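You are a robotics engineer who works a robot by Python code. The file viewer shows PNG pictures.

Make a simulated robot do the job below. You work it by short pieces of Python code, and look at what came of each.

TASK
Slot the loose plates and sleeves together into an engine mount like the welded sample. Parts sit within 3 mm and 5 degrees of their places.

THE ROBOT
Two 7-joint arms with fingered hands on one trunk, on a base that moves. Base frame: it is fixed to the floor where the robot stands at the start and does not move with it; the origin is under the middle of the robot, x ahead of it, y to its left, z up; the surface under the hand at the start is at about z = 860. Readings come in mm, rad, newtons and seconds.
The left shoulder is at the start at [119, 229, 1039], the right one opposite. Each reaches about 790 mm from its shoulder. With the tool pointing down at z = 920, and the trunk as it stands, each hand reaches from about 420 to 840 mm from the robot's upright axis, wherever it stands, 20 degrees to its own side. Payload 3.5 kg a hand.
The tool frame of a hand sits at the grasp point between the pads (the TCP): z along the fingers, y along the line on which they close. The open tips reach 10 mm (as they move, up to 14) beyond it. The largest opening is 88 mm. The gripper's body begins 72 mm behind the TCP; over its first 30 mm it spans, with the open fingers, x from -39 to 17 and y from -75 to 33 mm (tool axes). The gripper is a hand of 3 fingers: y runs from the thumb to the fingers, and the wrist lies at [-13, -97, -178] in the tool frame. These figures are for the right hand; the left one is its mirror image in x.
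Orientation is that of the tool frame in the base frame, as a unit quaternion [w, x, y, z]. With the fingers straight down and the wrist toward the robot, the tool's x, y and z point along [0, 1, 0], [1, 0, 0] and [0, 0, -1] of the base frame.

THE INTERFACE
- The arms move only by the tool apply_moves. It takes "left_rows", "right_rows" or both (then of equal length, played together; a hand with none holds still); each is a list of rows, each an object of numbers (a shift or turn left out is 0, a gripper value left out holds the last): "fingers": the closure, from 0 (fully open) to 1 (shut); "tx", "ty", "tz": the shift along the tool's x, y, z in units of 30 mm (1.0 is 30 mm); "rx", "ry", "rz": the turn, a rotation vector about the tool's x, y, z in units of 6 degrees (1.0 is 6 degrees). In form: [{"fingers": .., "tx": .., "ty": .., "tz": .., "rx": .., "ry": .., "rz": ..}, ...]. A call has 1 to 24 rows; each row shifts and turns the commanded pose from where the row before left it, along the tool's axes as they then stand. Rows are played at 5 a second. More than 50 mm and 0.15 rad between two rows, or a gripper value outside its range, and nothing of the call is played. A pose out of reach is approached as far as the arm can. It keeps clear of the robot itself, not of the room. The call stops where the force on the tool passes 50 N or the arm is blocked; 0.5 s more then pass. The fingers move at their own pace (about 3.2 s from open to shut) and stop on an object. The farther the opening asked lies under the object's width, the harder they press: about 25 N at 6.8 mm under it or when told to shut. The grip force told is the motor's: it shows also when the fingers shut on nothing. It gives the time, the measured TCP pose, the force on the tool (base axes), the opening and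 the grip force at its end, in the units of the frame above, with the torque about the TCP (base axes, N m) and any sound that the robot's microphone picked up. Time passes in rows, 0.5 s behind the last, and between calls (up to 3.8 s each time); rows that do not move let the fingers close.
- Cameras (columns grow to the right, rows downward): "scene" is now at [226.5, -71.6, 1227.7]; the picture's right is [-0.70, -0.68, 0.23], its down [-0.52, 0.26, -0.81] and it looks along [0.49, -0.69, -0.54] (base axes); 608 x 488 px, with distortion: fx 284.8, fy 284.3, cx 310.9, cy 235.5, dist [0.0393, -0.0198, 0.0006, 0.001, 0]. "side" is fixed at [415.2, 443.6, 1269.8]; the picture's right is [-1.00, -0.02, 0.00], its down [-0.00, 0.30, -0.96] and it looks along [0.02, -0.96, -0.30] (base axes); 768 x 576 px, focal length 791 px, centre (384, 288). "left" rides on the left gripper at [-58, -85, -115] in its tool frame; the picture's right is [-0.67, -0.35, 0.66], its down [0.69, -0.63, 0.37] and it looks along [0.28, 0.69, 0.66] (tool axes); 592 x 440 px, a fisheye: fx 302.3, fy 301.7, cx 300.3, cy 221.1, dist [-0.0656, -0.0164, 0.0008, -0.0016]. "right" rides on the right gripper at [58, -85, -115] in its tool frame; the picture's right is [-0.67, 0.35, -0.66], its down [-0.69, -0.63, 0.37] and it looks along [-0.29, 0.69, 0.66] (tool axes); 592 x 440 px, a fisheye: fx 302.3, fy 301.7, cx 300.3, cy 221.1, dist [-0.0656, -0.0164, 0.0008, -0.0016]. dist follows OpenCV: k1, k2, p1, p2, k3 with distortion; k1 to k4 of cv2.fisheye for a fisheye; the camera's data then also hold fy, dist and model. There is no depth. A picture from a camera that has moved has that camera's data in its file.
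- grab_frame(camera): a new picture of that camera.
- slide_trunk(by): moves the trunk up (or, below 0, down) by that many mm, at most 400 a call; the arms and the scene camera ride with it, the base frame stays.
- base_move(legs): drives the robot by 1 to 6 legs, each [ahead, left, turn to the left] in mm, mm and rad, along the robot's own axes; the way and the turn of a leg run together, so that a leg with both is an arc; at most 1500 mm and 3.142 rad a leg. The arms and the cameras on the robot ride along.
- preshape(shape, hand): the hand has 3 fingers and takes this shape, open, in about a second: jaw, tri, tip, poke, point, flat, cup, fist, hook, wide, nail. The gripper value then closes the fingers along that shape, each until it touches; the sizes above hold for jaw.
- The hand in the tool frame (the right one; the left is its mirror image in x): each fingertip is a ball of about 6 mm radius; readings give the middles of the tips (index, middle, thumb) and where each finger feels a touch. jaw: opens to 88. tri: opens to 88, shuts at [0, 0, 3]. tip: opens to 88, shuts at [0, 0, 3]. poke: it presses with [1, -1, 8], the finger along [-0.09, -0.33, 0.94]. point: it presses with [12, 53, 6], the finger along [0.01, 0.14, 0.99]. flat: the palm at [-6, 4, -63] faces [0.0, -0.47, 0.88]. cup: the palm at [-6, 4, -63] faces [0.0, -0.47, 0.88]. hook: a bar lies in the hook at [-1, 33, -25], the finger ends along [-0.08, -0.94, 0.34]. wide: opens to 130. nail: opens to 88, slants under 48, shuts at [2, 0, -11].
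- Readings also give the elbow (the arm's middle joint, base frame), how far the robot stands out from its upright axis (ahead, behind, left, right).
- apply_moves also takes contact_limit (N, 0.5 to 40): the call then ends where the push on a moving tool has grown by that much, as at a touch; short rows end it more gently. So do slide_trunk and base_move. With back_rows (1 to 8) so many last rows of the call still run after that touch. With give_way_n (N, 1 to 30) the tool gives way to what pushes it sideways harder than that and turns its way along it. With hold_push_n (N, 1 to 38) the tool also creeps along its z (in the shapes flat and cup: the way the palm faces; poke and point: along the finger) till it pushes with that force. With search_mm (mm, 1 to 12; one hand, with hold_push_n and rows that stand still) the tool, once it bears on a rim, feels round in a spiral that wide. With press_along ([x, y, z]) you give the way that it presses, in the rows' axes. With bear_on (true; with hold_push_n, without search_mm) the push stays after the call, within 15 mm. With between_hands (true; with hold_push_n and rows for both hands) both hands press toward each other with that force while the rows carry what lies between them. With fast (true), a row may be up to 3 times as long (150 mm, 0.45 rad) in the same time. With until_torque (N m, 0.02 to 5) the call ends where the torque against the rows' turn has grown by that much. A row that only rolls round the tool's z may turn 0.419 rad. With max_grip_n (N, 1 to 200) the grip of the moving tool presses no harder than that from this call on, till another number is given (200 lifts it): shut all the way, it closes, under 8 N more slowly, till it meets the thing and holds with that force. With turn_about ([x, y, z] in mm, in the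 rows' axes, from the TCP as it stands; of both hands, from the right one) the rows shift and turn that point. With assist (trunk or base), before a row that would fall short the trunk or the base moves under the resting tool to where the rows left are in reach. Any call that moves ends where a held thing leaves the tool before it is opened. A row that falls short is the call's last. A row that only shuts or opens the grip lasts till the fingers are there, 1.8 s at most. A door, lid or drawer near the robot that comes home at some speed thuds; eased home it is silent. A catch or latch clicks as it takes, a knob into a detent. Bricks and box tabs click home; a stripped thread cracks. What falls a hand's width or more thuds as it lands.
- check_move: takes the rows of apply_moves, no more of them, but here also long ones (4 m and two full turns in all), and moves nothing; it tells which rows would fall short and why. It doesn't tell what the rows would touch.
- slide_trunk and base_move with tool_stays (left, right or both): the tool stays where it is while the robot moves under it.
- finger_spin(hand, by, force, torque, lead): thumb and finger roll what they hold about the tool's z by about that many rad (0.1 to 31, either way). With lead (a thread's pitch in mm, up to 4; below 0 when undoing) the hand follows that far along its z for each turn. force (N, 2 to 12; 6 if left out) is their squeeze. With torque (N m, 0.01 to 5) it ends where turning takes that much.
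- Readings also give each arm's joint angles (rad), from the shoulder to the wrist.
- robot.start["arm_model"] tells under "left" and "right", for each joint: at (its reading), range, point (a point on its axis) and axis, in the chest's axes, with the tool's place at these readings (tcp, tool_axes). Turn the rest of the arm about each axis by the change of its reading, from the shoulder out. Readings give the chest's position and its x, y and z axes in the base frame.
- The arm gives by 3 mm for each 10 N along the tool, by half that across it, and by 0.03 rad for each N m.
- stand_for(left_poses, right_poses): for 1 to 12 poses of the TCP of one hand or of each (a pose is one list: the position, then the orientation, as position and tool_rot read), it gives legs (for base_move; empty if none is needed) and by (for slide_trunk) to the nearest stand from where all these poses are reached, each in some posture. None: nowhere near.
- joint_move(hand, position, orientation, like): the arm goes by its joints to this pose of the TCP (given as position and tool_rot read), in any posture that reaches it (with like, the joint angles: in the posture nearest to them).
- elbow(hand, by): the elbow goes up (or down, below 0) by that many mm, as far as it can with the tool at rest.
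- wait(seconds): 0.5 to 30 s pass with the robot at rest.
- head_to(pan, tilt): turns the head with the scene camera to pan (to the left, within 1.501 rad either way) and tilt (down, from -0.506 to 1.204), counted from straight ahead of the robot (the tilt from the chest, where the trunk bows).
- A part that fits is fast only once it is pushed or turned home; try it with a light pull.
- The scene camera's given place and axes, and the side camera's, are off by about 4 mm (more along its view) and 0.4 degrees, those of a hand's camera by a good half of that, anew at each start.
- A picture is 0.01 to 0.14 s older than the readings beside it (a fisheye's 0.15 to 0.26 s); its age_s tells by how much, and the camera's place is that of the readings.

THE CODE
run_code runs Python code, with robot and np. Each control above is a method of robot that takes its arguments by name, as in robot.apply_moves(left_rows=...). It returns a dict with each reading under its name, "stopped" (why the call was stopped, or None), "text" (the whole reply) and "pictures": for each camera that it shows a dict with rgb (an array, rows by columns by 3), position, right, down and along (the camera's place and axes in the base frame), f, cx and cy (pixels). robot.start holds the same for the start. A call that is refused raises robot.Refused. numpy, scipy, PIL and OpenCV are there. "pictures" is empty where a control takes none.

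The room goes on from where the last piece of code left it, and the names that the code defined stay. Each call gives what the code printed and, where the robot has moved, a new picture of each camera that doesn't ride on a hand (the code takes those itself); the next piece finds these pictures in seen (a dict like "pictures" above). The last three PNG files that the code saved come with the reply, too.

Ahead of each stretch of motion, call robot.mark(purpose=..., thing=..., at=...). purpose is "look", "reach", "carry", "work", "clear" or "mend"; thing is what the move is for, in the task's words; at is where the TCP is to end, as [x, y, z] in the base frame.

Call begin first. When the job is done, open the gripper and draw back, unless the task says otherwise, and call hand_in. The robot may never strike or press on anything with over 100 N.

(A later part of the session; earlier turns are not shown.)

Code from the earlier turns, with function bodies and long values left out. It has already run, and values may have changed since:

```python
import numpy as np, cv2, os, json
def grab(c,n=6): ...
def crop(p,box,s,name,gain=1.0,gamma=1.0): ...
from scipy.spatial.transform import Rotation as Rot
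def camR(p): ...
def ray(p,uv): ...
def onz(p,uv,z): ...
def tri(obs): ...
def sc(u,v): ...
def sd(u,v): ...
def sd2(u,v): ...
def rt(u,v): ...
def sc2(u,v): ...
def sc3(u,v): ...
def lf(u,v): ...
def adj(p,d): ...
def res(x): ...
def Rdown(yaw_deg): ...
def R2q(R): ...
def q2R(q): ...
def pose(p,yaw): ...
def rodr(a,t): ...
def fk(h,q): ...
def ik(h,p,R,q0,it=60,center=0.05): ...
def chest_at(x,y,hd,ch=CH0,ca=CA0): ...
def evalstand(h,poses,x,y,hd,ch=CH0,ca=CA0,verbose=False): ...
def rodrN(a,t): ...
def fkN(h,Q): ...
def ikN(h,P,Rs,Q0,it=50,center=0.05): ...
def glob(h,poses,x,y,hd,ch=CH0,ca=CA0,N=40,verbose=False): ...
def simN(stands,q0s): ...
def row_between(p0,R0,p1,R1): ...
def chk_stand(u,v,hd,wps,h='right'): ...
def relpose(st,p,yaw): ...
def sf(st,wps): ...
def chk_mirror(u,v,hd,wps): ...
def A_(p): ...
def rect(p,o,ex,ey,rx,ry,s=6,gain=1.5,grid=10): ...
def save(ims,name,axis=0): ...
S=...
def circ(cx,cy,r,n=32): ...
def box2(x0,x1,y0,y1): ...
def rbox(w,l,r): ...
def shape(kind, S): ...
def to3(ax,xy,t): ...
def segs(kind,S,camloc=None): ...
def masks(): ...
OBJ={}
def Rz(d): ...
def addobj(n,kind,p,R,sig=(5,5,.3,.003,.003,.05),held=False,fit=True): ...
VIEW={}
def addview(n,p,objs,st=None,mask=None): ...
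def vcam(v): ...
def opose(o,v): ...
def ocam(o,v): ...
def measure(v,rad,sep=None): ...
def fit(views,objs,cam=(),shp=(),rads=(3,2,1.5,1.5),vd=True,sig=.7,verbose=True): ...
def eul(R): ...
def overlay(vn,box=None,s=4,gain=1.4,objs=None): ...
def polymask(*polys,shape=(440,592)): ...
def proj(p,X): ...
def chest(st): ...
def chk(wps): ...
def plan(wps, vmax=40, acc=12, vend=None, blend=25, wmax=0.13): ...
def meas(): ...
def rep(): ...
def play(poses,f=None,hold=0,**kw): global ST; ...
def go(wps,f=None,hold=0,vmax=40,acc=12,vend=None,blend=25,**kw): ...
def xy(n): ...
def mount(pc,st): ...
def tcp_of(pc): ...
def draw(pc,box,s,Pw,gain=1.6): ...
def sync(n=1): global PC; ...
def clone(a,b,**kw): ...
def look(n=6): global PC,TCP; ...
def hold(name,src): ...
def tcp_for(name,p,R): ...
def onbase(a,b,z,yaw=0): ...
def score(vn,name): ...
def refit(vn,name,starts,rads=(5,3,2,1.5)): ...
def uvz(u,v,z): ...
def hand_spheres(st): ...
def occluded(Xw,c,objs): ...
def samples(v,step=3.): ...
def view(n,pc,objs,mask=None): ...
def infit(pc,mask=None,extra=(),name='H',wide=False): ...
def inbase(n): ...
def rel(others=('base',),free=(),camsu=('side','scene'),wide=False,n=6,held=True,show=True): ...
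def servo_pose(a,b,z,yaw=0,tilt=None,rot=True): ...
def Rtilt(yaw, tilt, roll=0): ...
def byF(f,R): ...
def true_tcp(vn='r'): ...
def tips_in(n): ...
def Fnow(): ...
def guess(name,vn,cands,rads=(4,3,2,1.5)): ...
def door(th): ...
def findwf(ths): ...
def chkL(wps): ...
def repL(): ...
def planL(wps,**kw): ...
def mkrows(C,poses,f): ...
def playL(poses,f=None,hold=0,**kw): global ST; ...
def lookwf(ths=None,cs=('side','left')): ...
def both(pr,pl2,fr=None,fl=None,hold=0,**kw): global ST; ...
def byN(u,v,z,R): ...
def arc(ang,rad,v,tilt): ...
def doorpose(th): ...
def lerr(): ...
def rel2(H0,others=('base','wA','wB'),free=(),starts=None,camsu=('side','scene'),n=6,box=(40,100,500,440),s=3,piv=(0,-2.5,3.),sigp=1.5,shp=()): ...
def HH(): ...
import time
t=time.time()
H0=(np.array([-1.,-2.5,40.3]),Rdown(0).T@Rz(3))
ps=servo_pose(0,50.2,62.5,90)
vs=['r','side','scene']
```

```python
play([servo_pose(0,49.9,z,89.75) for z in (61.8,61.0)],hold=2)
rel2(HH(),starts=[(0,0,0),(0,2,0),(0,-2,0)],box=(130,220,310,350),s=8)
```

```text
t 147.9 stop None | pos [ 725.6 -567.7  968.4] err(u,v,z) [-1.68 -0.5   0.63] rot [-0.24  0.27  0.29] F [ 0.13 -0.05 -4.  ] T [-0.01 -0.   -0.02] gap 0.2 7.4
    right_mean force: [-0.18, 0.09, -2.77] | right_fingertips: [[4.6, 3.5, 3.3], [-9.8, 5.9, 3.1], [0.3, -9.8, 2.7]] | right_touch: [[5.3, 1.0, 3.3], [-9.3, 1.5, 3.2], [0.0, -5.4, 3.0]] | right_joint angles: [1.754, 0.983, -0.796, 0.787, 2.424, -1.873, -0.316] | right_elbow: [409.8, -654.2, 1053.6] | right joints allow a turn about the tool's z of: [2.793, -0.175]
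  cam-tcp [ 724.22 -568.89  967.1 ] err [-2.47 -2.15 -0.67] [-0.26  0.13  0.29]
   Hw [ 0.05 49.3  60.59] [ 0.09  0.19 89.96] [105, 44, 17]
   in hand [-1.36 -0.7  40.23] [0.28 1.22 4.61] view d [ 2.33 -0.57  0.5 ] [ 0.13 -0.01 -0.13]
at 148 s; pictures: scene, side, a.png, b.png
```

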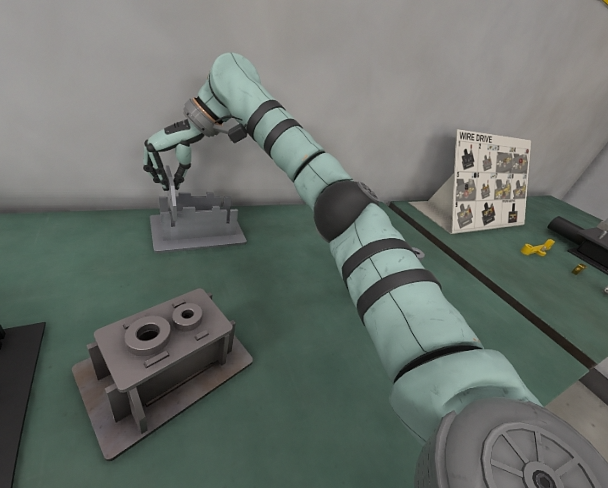

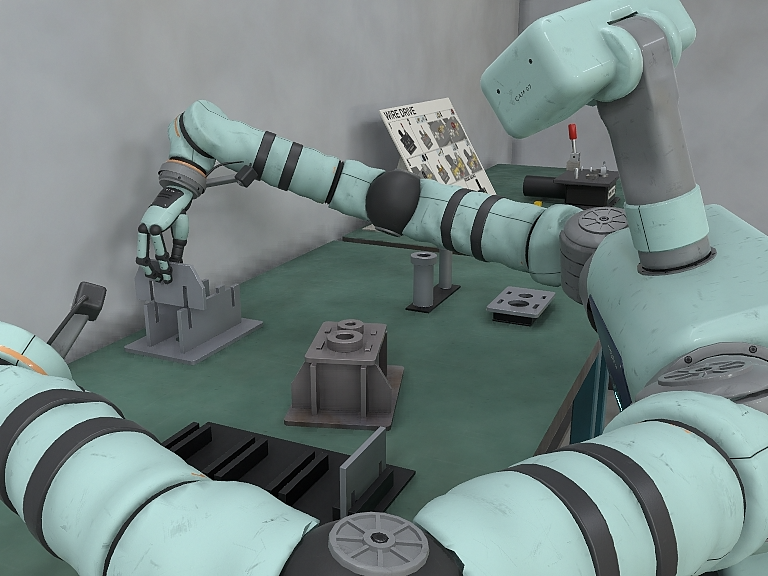

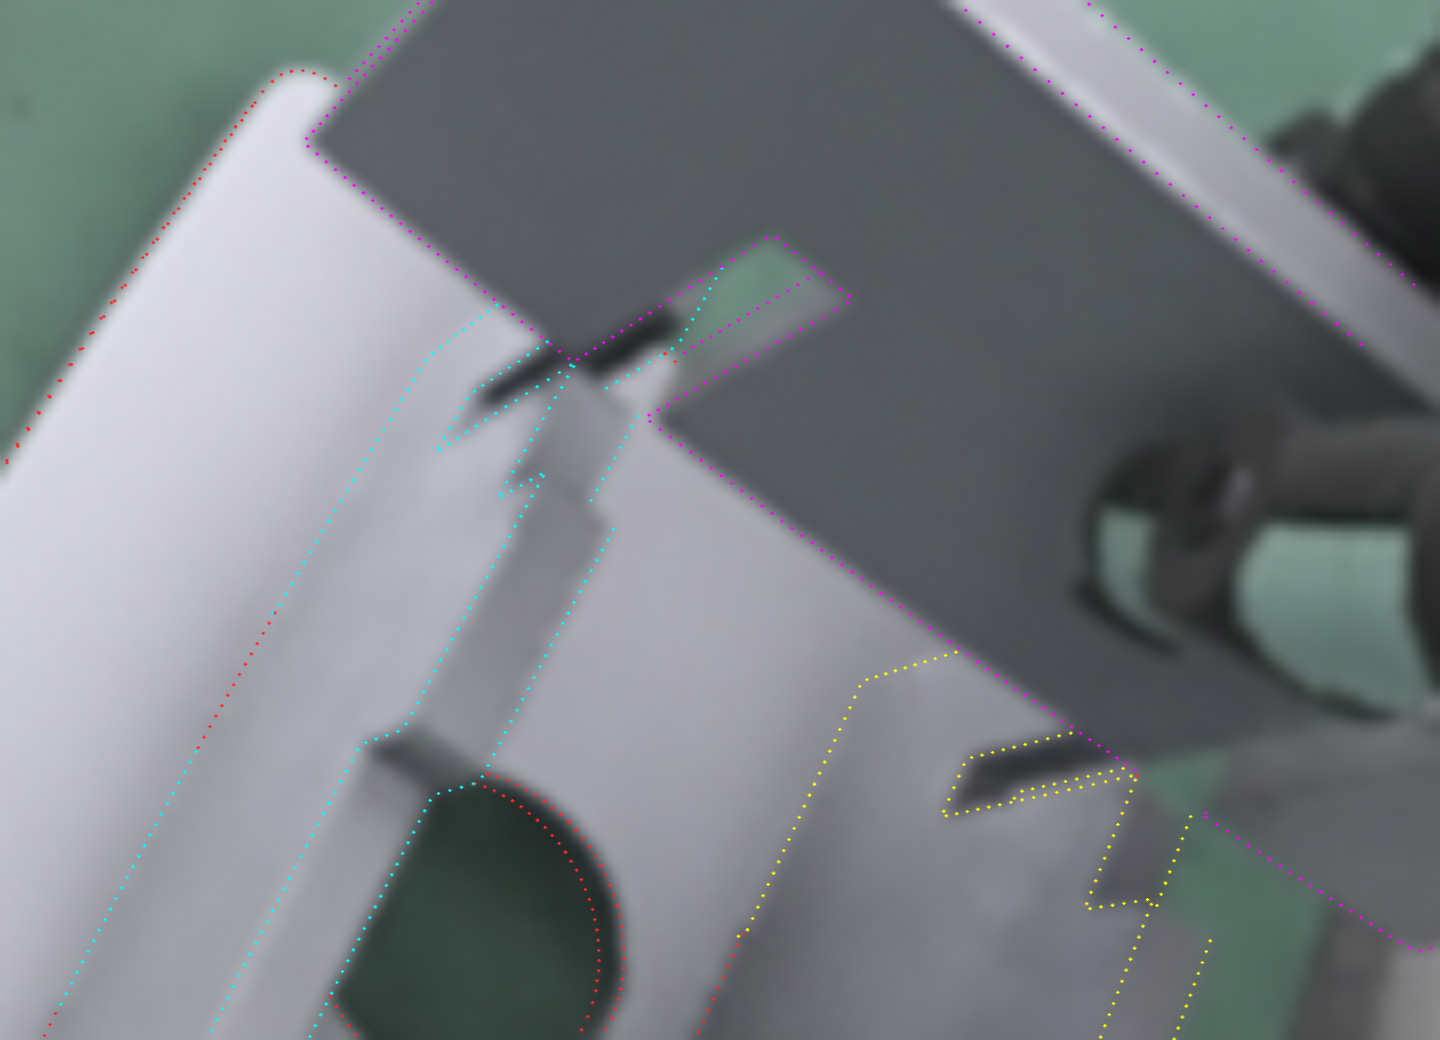

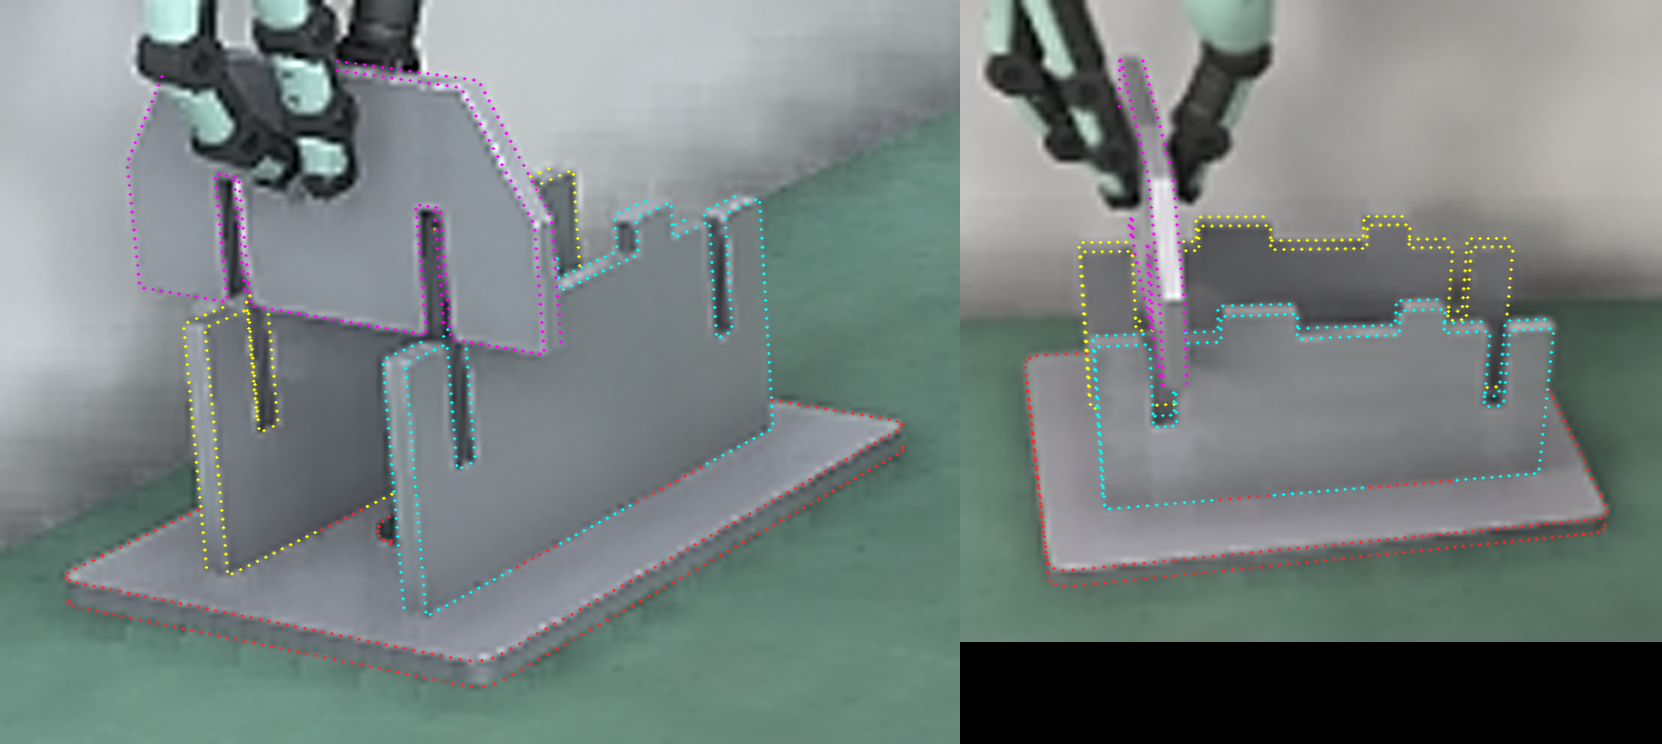

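```python
play([servo_pose(0,50.0,z,89.75) for z in (60.2,59.2,58,56.5,54.5,52,49,46,43,40,37,35)],hold=2,contact_limit=4)
rel2(HH(),starts=[(0,0,0),(0,2,0),(0,-2,0)],box=(90,170,370,400),s=5)
```

```text
t 151.0 stop None | pos [ 726.5 -567.7  941.5] err(u,v,z) [-0.75 -0.72 -0.67] rot [0.06 0.22 0.03] F [ 0.66 -0.26 -2.7 ] T [-0.    0.01  0.02] gap 0.2 8.8
    right_mean force: [0.11, 0.01, -2.67] | right_fingertips: [[4.6, 3.5, 3.3], [-9.8, 5.9, 3.1], [-1.1, -9.5, 3.8]] | right_touch: [[4.0, 0.7, 4.1], [-8.7, 2.2, 3.0], [0.3, -5.7, 2.8]] | right_joint angles: [1.679, 0.997, -0.78, 0.86, 2.388, -1.792, -0.337] | right_elbow: [407.4, -662.5, 1035.3] | right joints allow a turn about the tool's z of: [2.967, -0.175]
  cam-tcp [ 725.19 -566.04  941.82] err [-2.62  0.27 -0.36] [0.   0.25 0.07]
   Hw [ 0.58 50.9  34.93] [-1.2  -0.39 91.04] [87, 42, 19]
   in hand [-2.31 -2.34 40.57] [-1.    1.08  6.12] view d [ 1.24 -0.04 -0.56] [ 0.35 -0.03 -0.03]
at 151 s; pictures: scene, side, a.png, b.png
```

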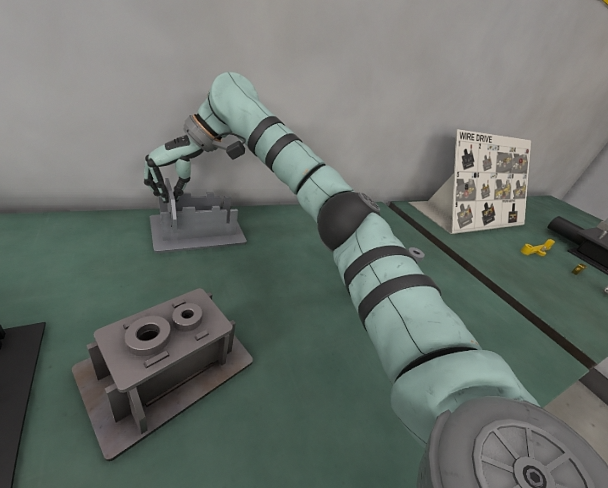

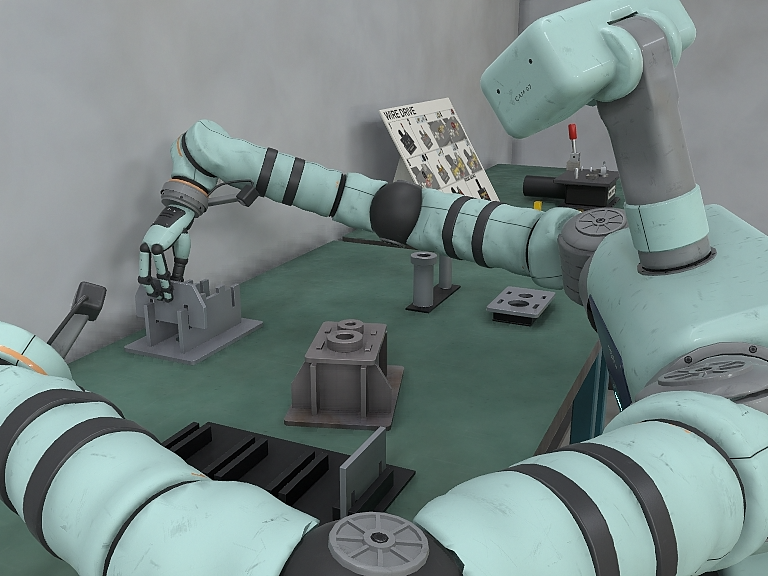

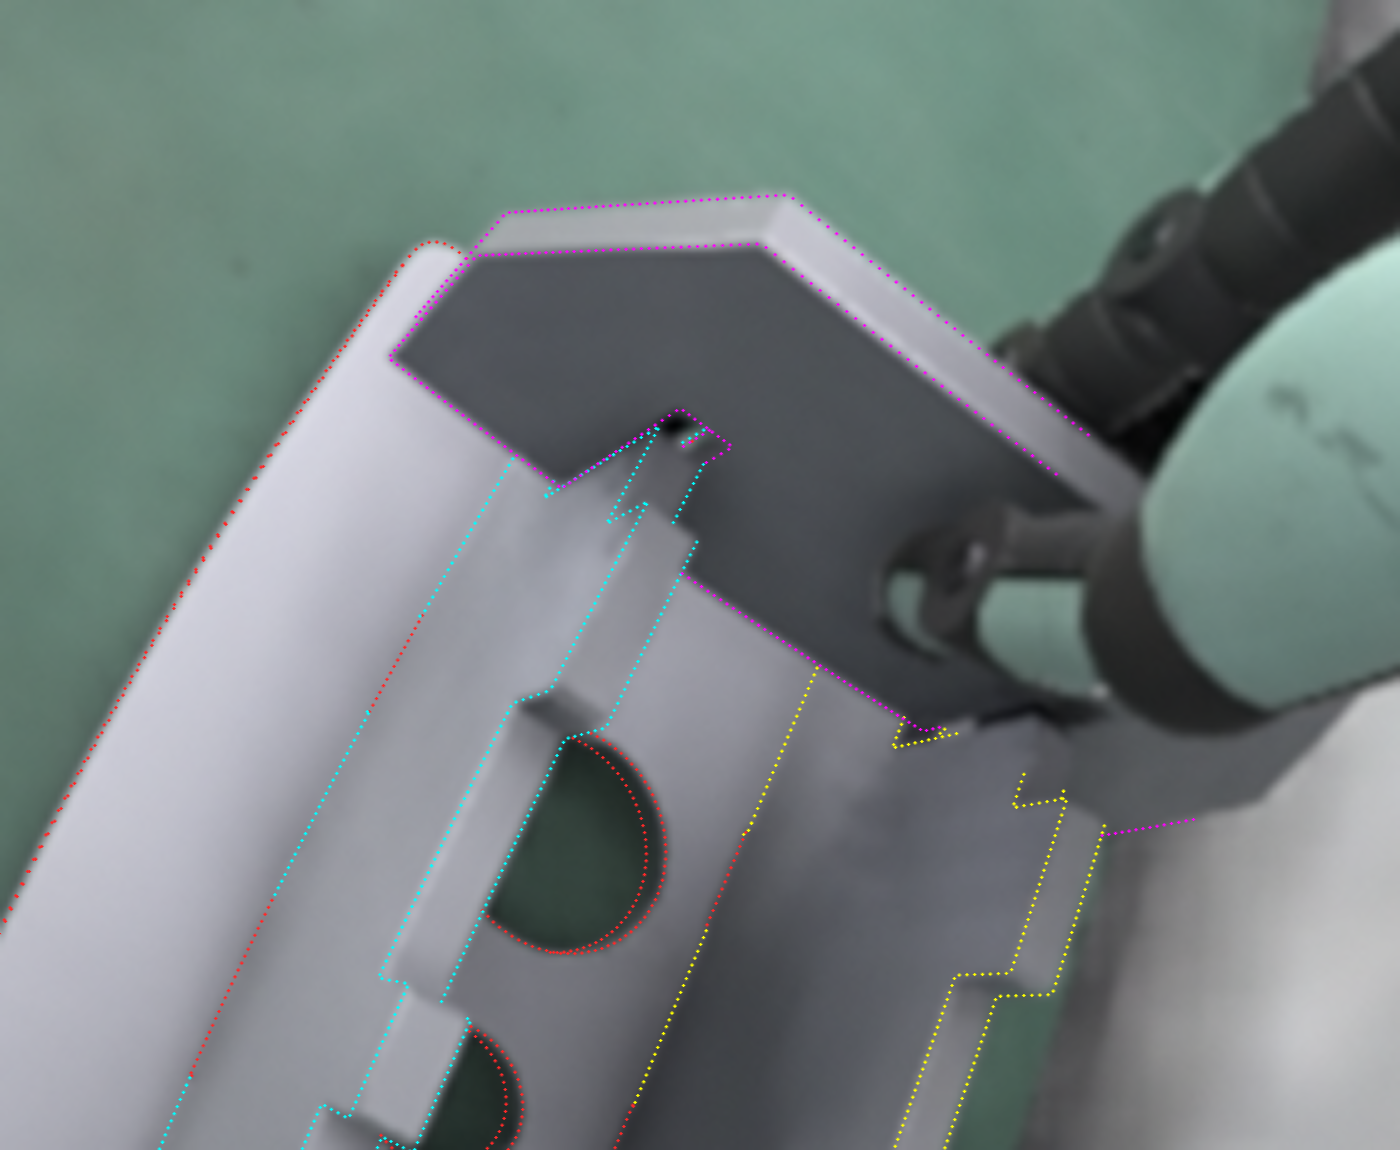

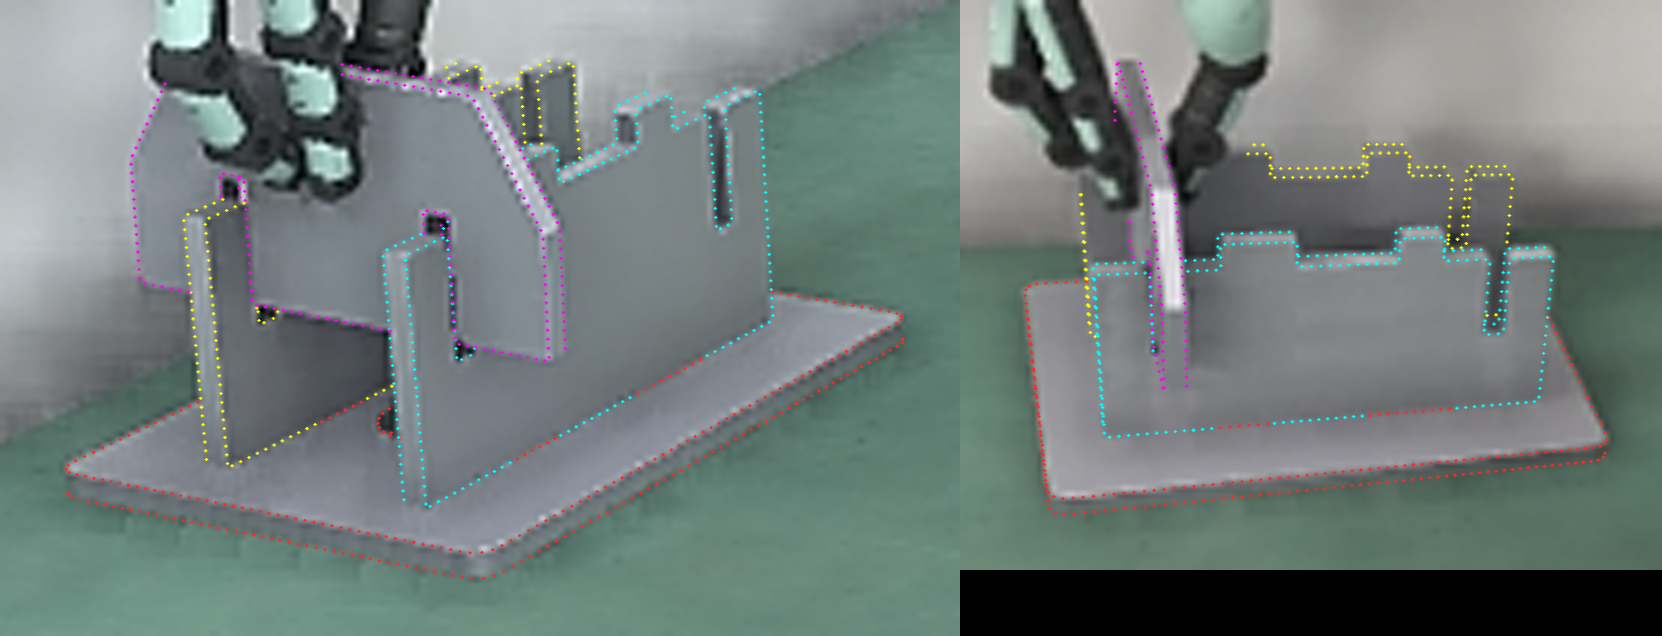

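```python
play([servo_pose(0.1,49.95,z,89.8) for z in (34,32.5,31.2)],hold=2,contact_limit=4)
rel2(HH(),starts=[(0,0,0),(0,2,0),(0,-2,0),(0,0,2),(0,0,-2)],box=(90,170,370,400),s=5)
h=inbase('Hw')
if abs(h[0][1]-49.9)<.8 and abs(h[1][2]-89.8)<1:
    play([servo_pose(0.0,49.9,z,89.8) for z in (30.6,29.8,29,28,27,26)],hold=2,contact_limit=4)
    rel2(HH(),starts=[(0,0,0),(0,2,0),(0,-2,0),(0,0,2),(0,0,-2)],box=(90,170,370,400),s=5)
```

```text
t 152.1 stop None | pos [ 726.3 -568.4  939. ] err(u,v,z) [-1.06 -0.82  0.53] rot [-0.09  0.34  0.08] F [ 0.18 -0.9  -2.  ] T [ 0.04 -0.01  0.02] gap 0.7 8.1
    right_mean force: [-0.67, -0.05, -2.23] | right_fingertips: [[6.0, 4.5, 3.3], [-9.3, 6.8, 3.2], [0.6, -9.6, 2.7]] | right_touch: [[5.2, -0.1, 3.6], [-8.8, 1.6, 3.2], [0.3, -4.8, 3.4]] | right_joint angles: [1.681, 0.99, -0.787, 0.845, 2.386, -1.798, -0.314] | right_elbow: [407.0, -662.7, 1037.4] | right joints allow a turn about the tool's z of: [2.967, -0.175]
  cam-tcp [ 725.23 -568.59  938.03] err [-1.96 -1.42 -0.44] [-0.02  0.26 -0.07]
   Hw [ 0.85 50.39 31.19] [-0.72 -4.93 88.55] [55, 21, 9]
   in hand [-2.17 -0.19 40.54] [-1.76 -3.89  5.1 ] view d [ 1.42 -1.32 -0.22] [ 0.13 -0.07 -0.11]
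at 152 s; pictures: scene, side, a.png, b.png
```

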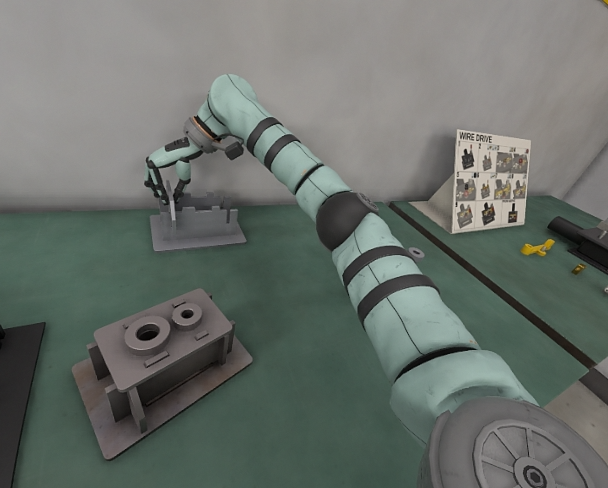

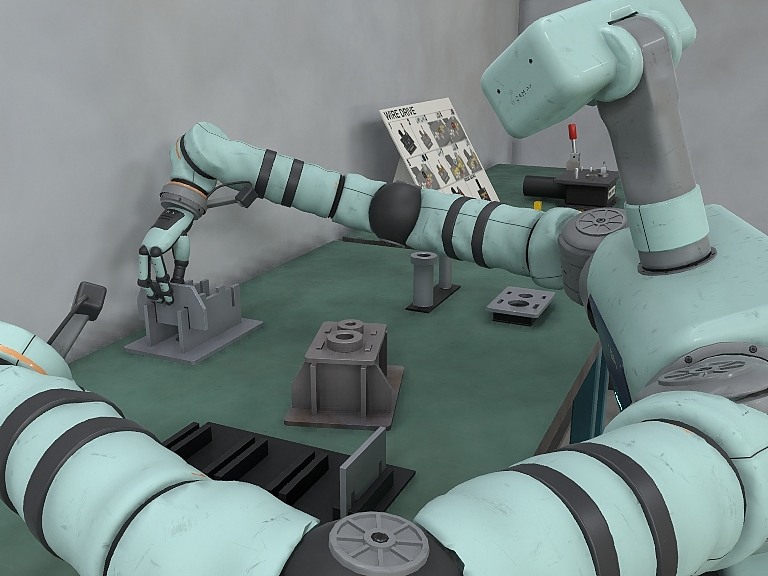

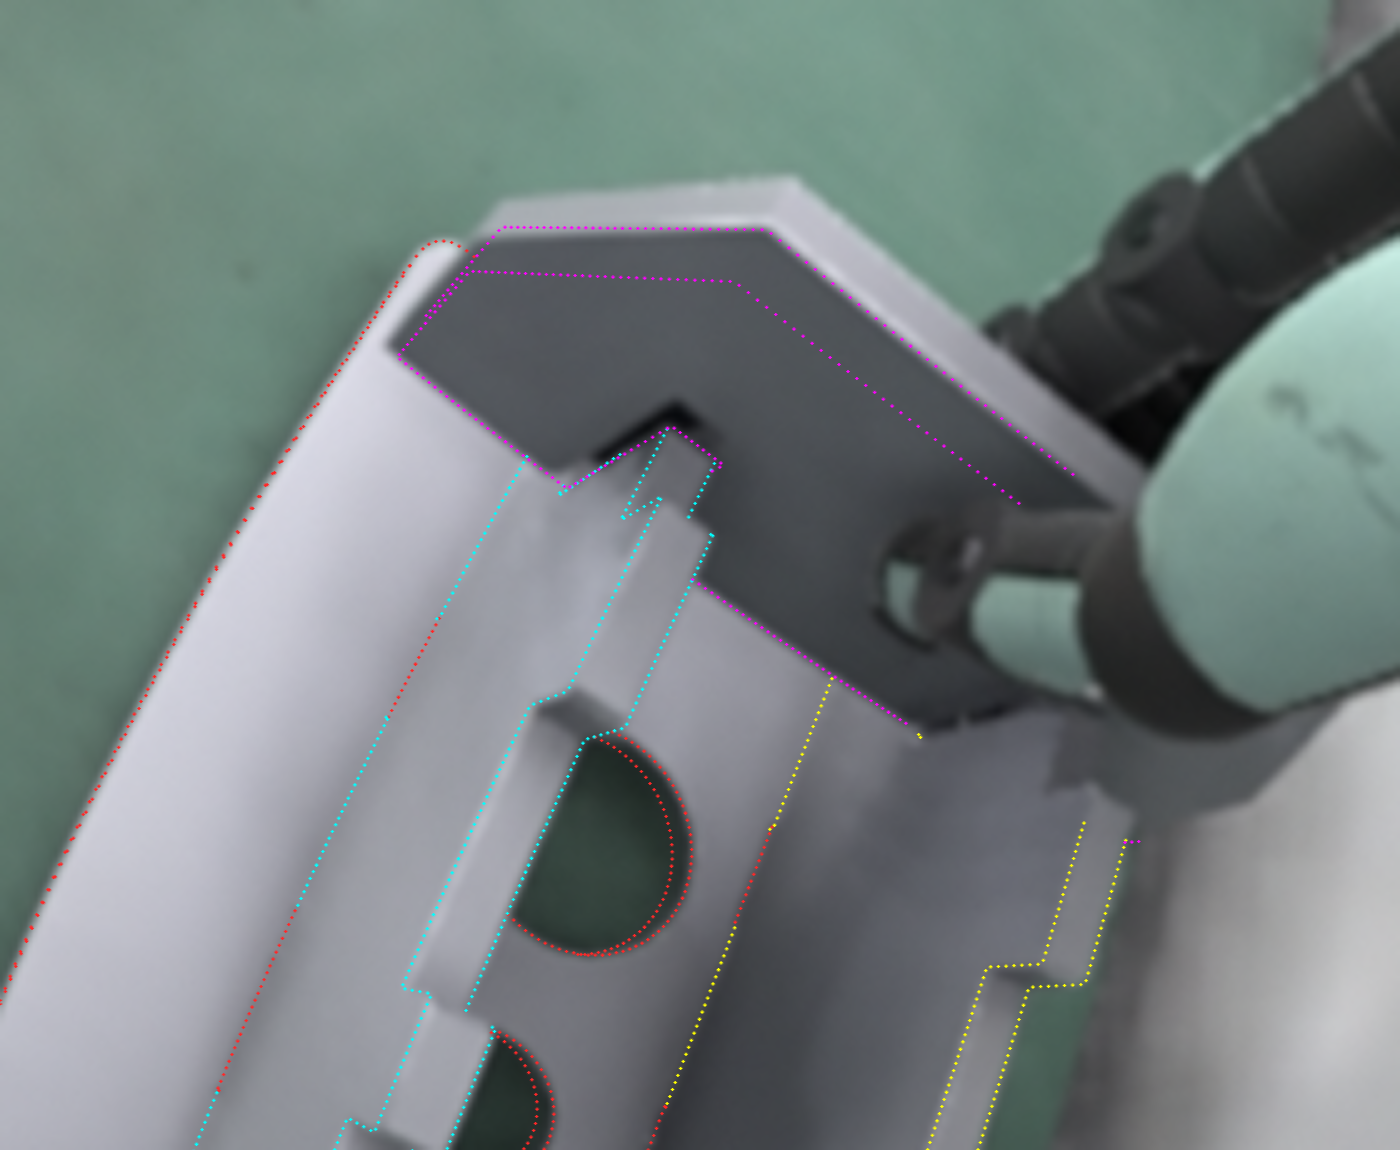

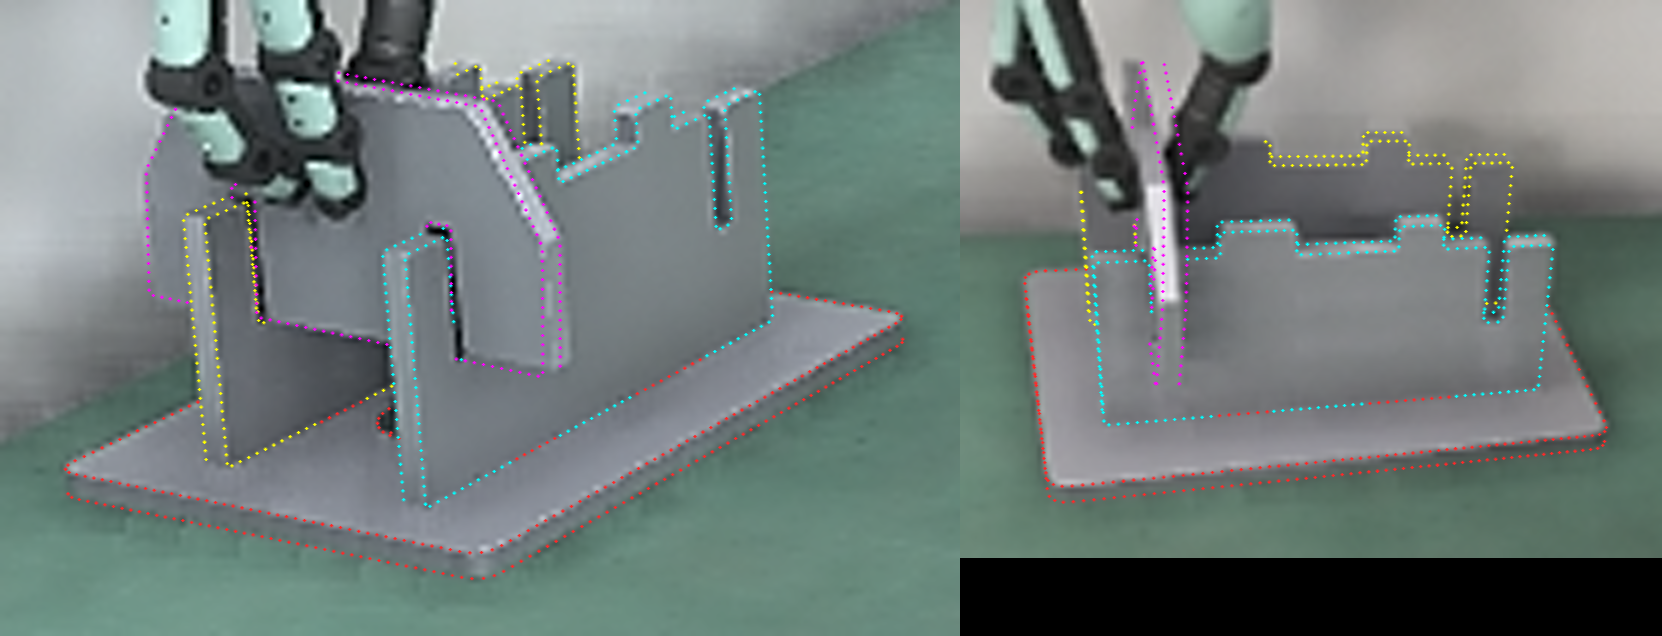

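```python
def wfit(cands,free=(),box=(90,170,370,400),s=5,newpic=False,others=('base','wA','wB'),sig=(2,2,2,.05,.05,.05),rads=(4,3,2,1.5),camsu=('side','scene')):
    vs=['r']+list(camsu); kind=OBJ['H']['kind']
    if newpic:
        p=look(6); ob=list(others); addobj('Hw',kind,*onbase(*cands[0]),sig)
        view('r',p,ob+['Hw']); VIEW['r']['sig']=np.r_[1.5,1.5,1.5,.006,.006,.006]
        for c in camsu: view(c,grab(c,6),ob+['Hw']); VIEW[c]['sig']=np.r_[.5,.5,.5,.002,.002,.002]*(.6 if c=='side' else 1.5)
        OBJ['Hw']['fit']=False; fit(vs,[],rads=(4,3,2,1.5),verbose=False)
    best=None
    for c in cands:
        addobj('Hw',kind,*onbase(*c),sig); fit(vs,['Hw'],rads=rads,vd=False,verbose=False); sc=[score(v,'Hw') for v in vs]
        if best is None or sum(sc)>sum(best[0]): best=(sc,OBJ['Hw']['p'].copy(),OBJ['Hw']['R'].copy())
    o=OBJ['Hw']; o['p'],o['R']=best[1:]; o['p0']=o['p'].copy(); o['R0']=o['R'].copy()
    fit(vs,['Hw']+list(free),rads=(2,1.5,1.5),verbose=False)
    for f in ['Hw']+list(free): print('  ',f,*(inbase(f) if f!='base' else (OBJ[f]['p'],eul(OBJ[f]['R']))),[round(score(v,f)) for v in vs])
    h=OBJ['H']; h['p']=TCP[1].T@(o['p']-TCP[0]); h['R']=TCP[1].T@o['R']; h['p0']=h['p'].copy(); h['R0']=h['R'].copy()
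    print('   in hand',h['p'],eul(Rdown(0)@h['R']),'view d',VIEW['r']['d'][:3],np.degrees(VIEW['r']['d'][3:]))
    save(overlay('r',box,s),'a.png'); save([overlay(c,s=6) for c in camsu],'b.png',1)
for n in('wA','wB'): OBJ[n]['sig']=np.array([.15,.4,.1,.01,.01,.003])
wfit([(a,b,z,90) for a in(-2,0) for b in (50,51.5) for z in (31,)],free=('wA','wB'))
```

```text
Hw [-1.39 49.98 31.79] [ 0.81  0.93 89.27] [85, 39, 19]
   wA [28.18 -0.2   0.01] [ 0.28  0.06 -0.03] [52, 34, 5]
   wB [-28.12   0.17  -0.01] [-0.02  0.22  0.11] [51, 47, 11]
   in hand [ 0.02 -0.85 39.97] [-0.21  1.98  5.72] view d [ 1.65 -1.32 -0.26] [ 0.14 -0.02 -0.13]
at 152 s; pictures: a.png, b.png
```

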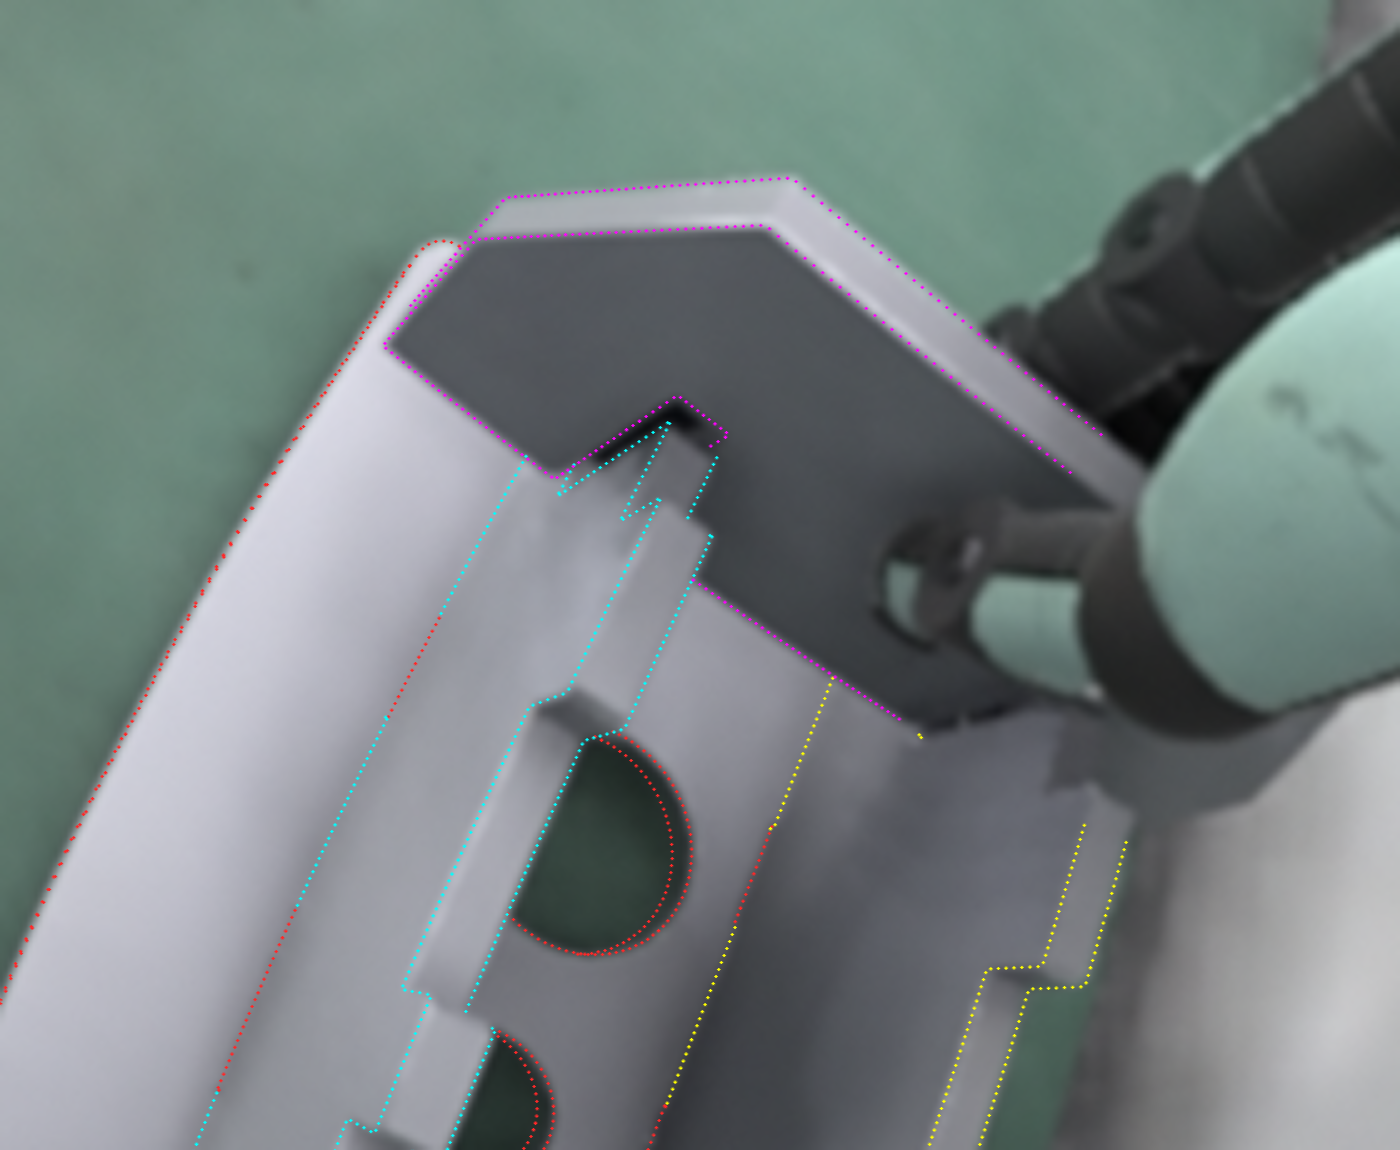

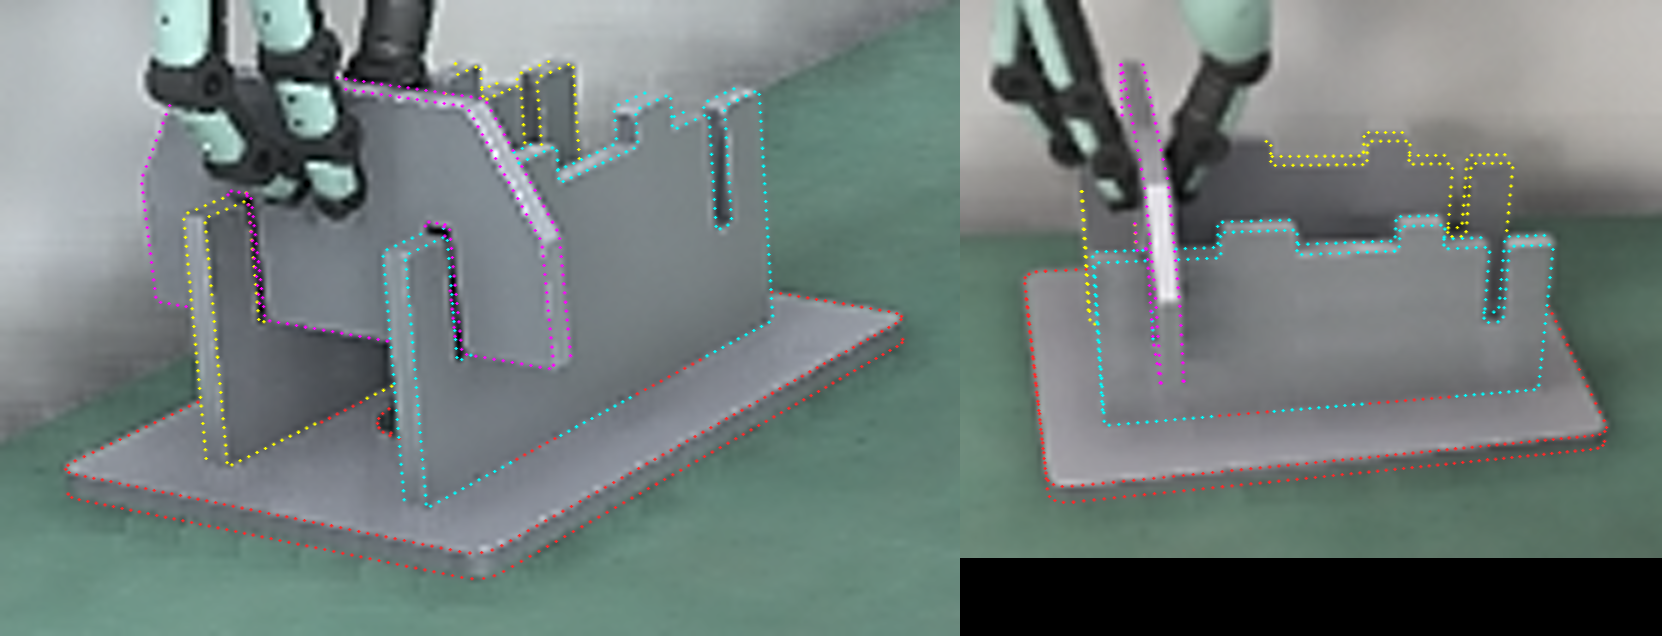

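```python
play([servo_pose(a,49.9,z,89.7) for a,z in ((-.4,31.5),(0.1,31),(0.1,30.3),(0.1,29.6),(0.1,28.9),(0.1,28.2),(0.1,27.5))],hold=2)
wfit([(a,50,z,90) for a in(-1.5,0,1.5) for z in (27.5,30)],free=('wA','wB'),newpic=True)
```

```text
t 154.0 stop None | pos [ 728.2 -568.3  935.8] err(u,v,z) [-0.28  0.75  1.61] rot [ 0.07  0.15 -0.  ] F [-0.7  -0.64 -2.4 ] T [-0.02  0.05  0.02] gap 0.8 7.9
    right_mean force: [-0.65, -0.77, -2.49] | right_fingertips: [[6.1, 4.2, 3.2], [-9.3, 6.8, 3.2], [0.6, -9.6, 2.7]] | right_touch: [[6.1, 1.1, 3.3], [-9.3, 1.8, 3.0], [0.8, -3.6, 3.2]] | right_joint angles: [1.66, 0.997, -0.771, 0.862, 2.379, -1.772, -0.344] | right_elbow: [404.3, -664.5, 1034.4] | right joints allow a turn about the tool's z of: [2.967, -0.175]
  cam-tcp [ 726.46 -568.3   934.64] err [-1.87  0.04  0.45] [0.01 0.24 0.  ]
   Hw [ 0.03 49.26 28.2 ] [ 0.72  1.72 88.92] [89, 46, 18]
   wA [28.17 -0.2   0.01] [ 0.22  0.11 -0.01] [52, 35, 4]
   wB [-28.12   0.22  -0.01] [-0.04  0.23  0.1 ] [58, 50, 12]
   in hand [-0.03 -2.97 40.09] [0.49 3.72 4.87] view d [ 1.45 -0.35 -0.76] [ 0.18 -0.03 -0.03]
at 154 s; pictures: scene, side, a.png, b.png
```

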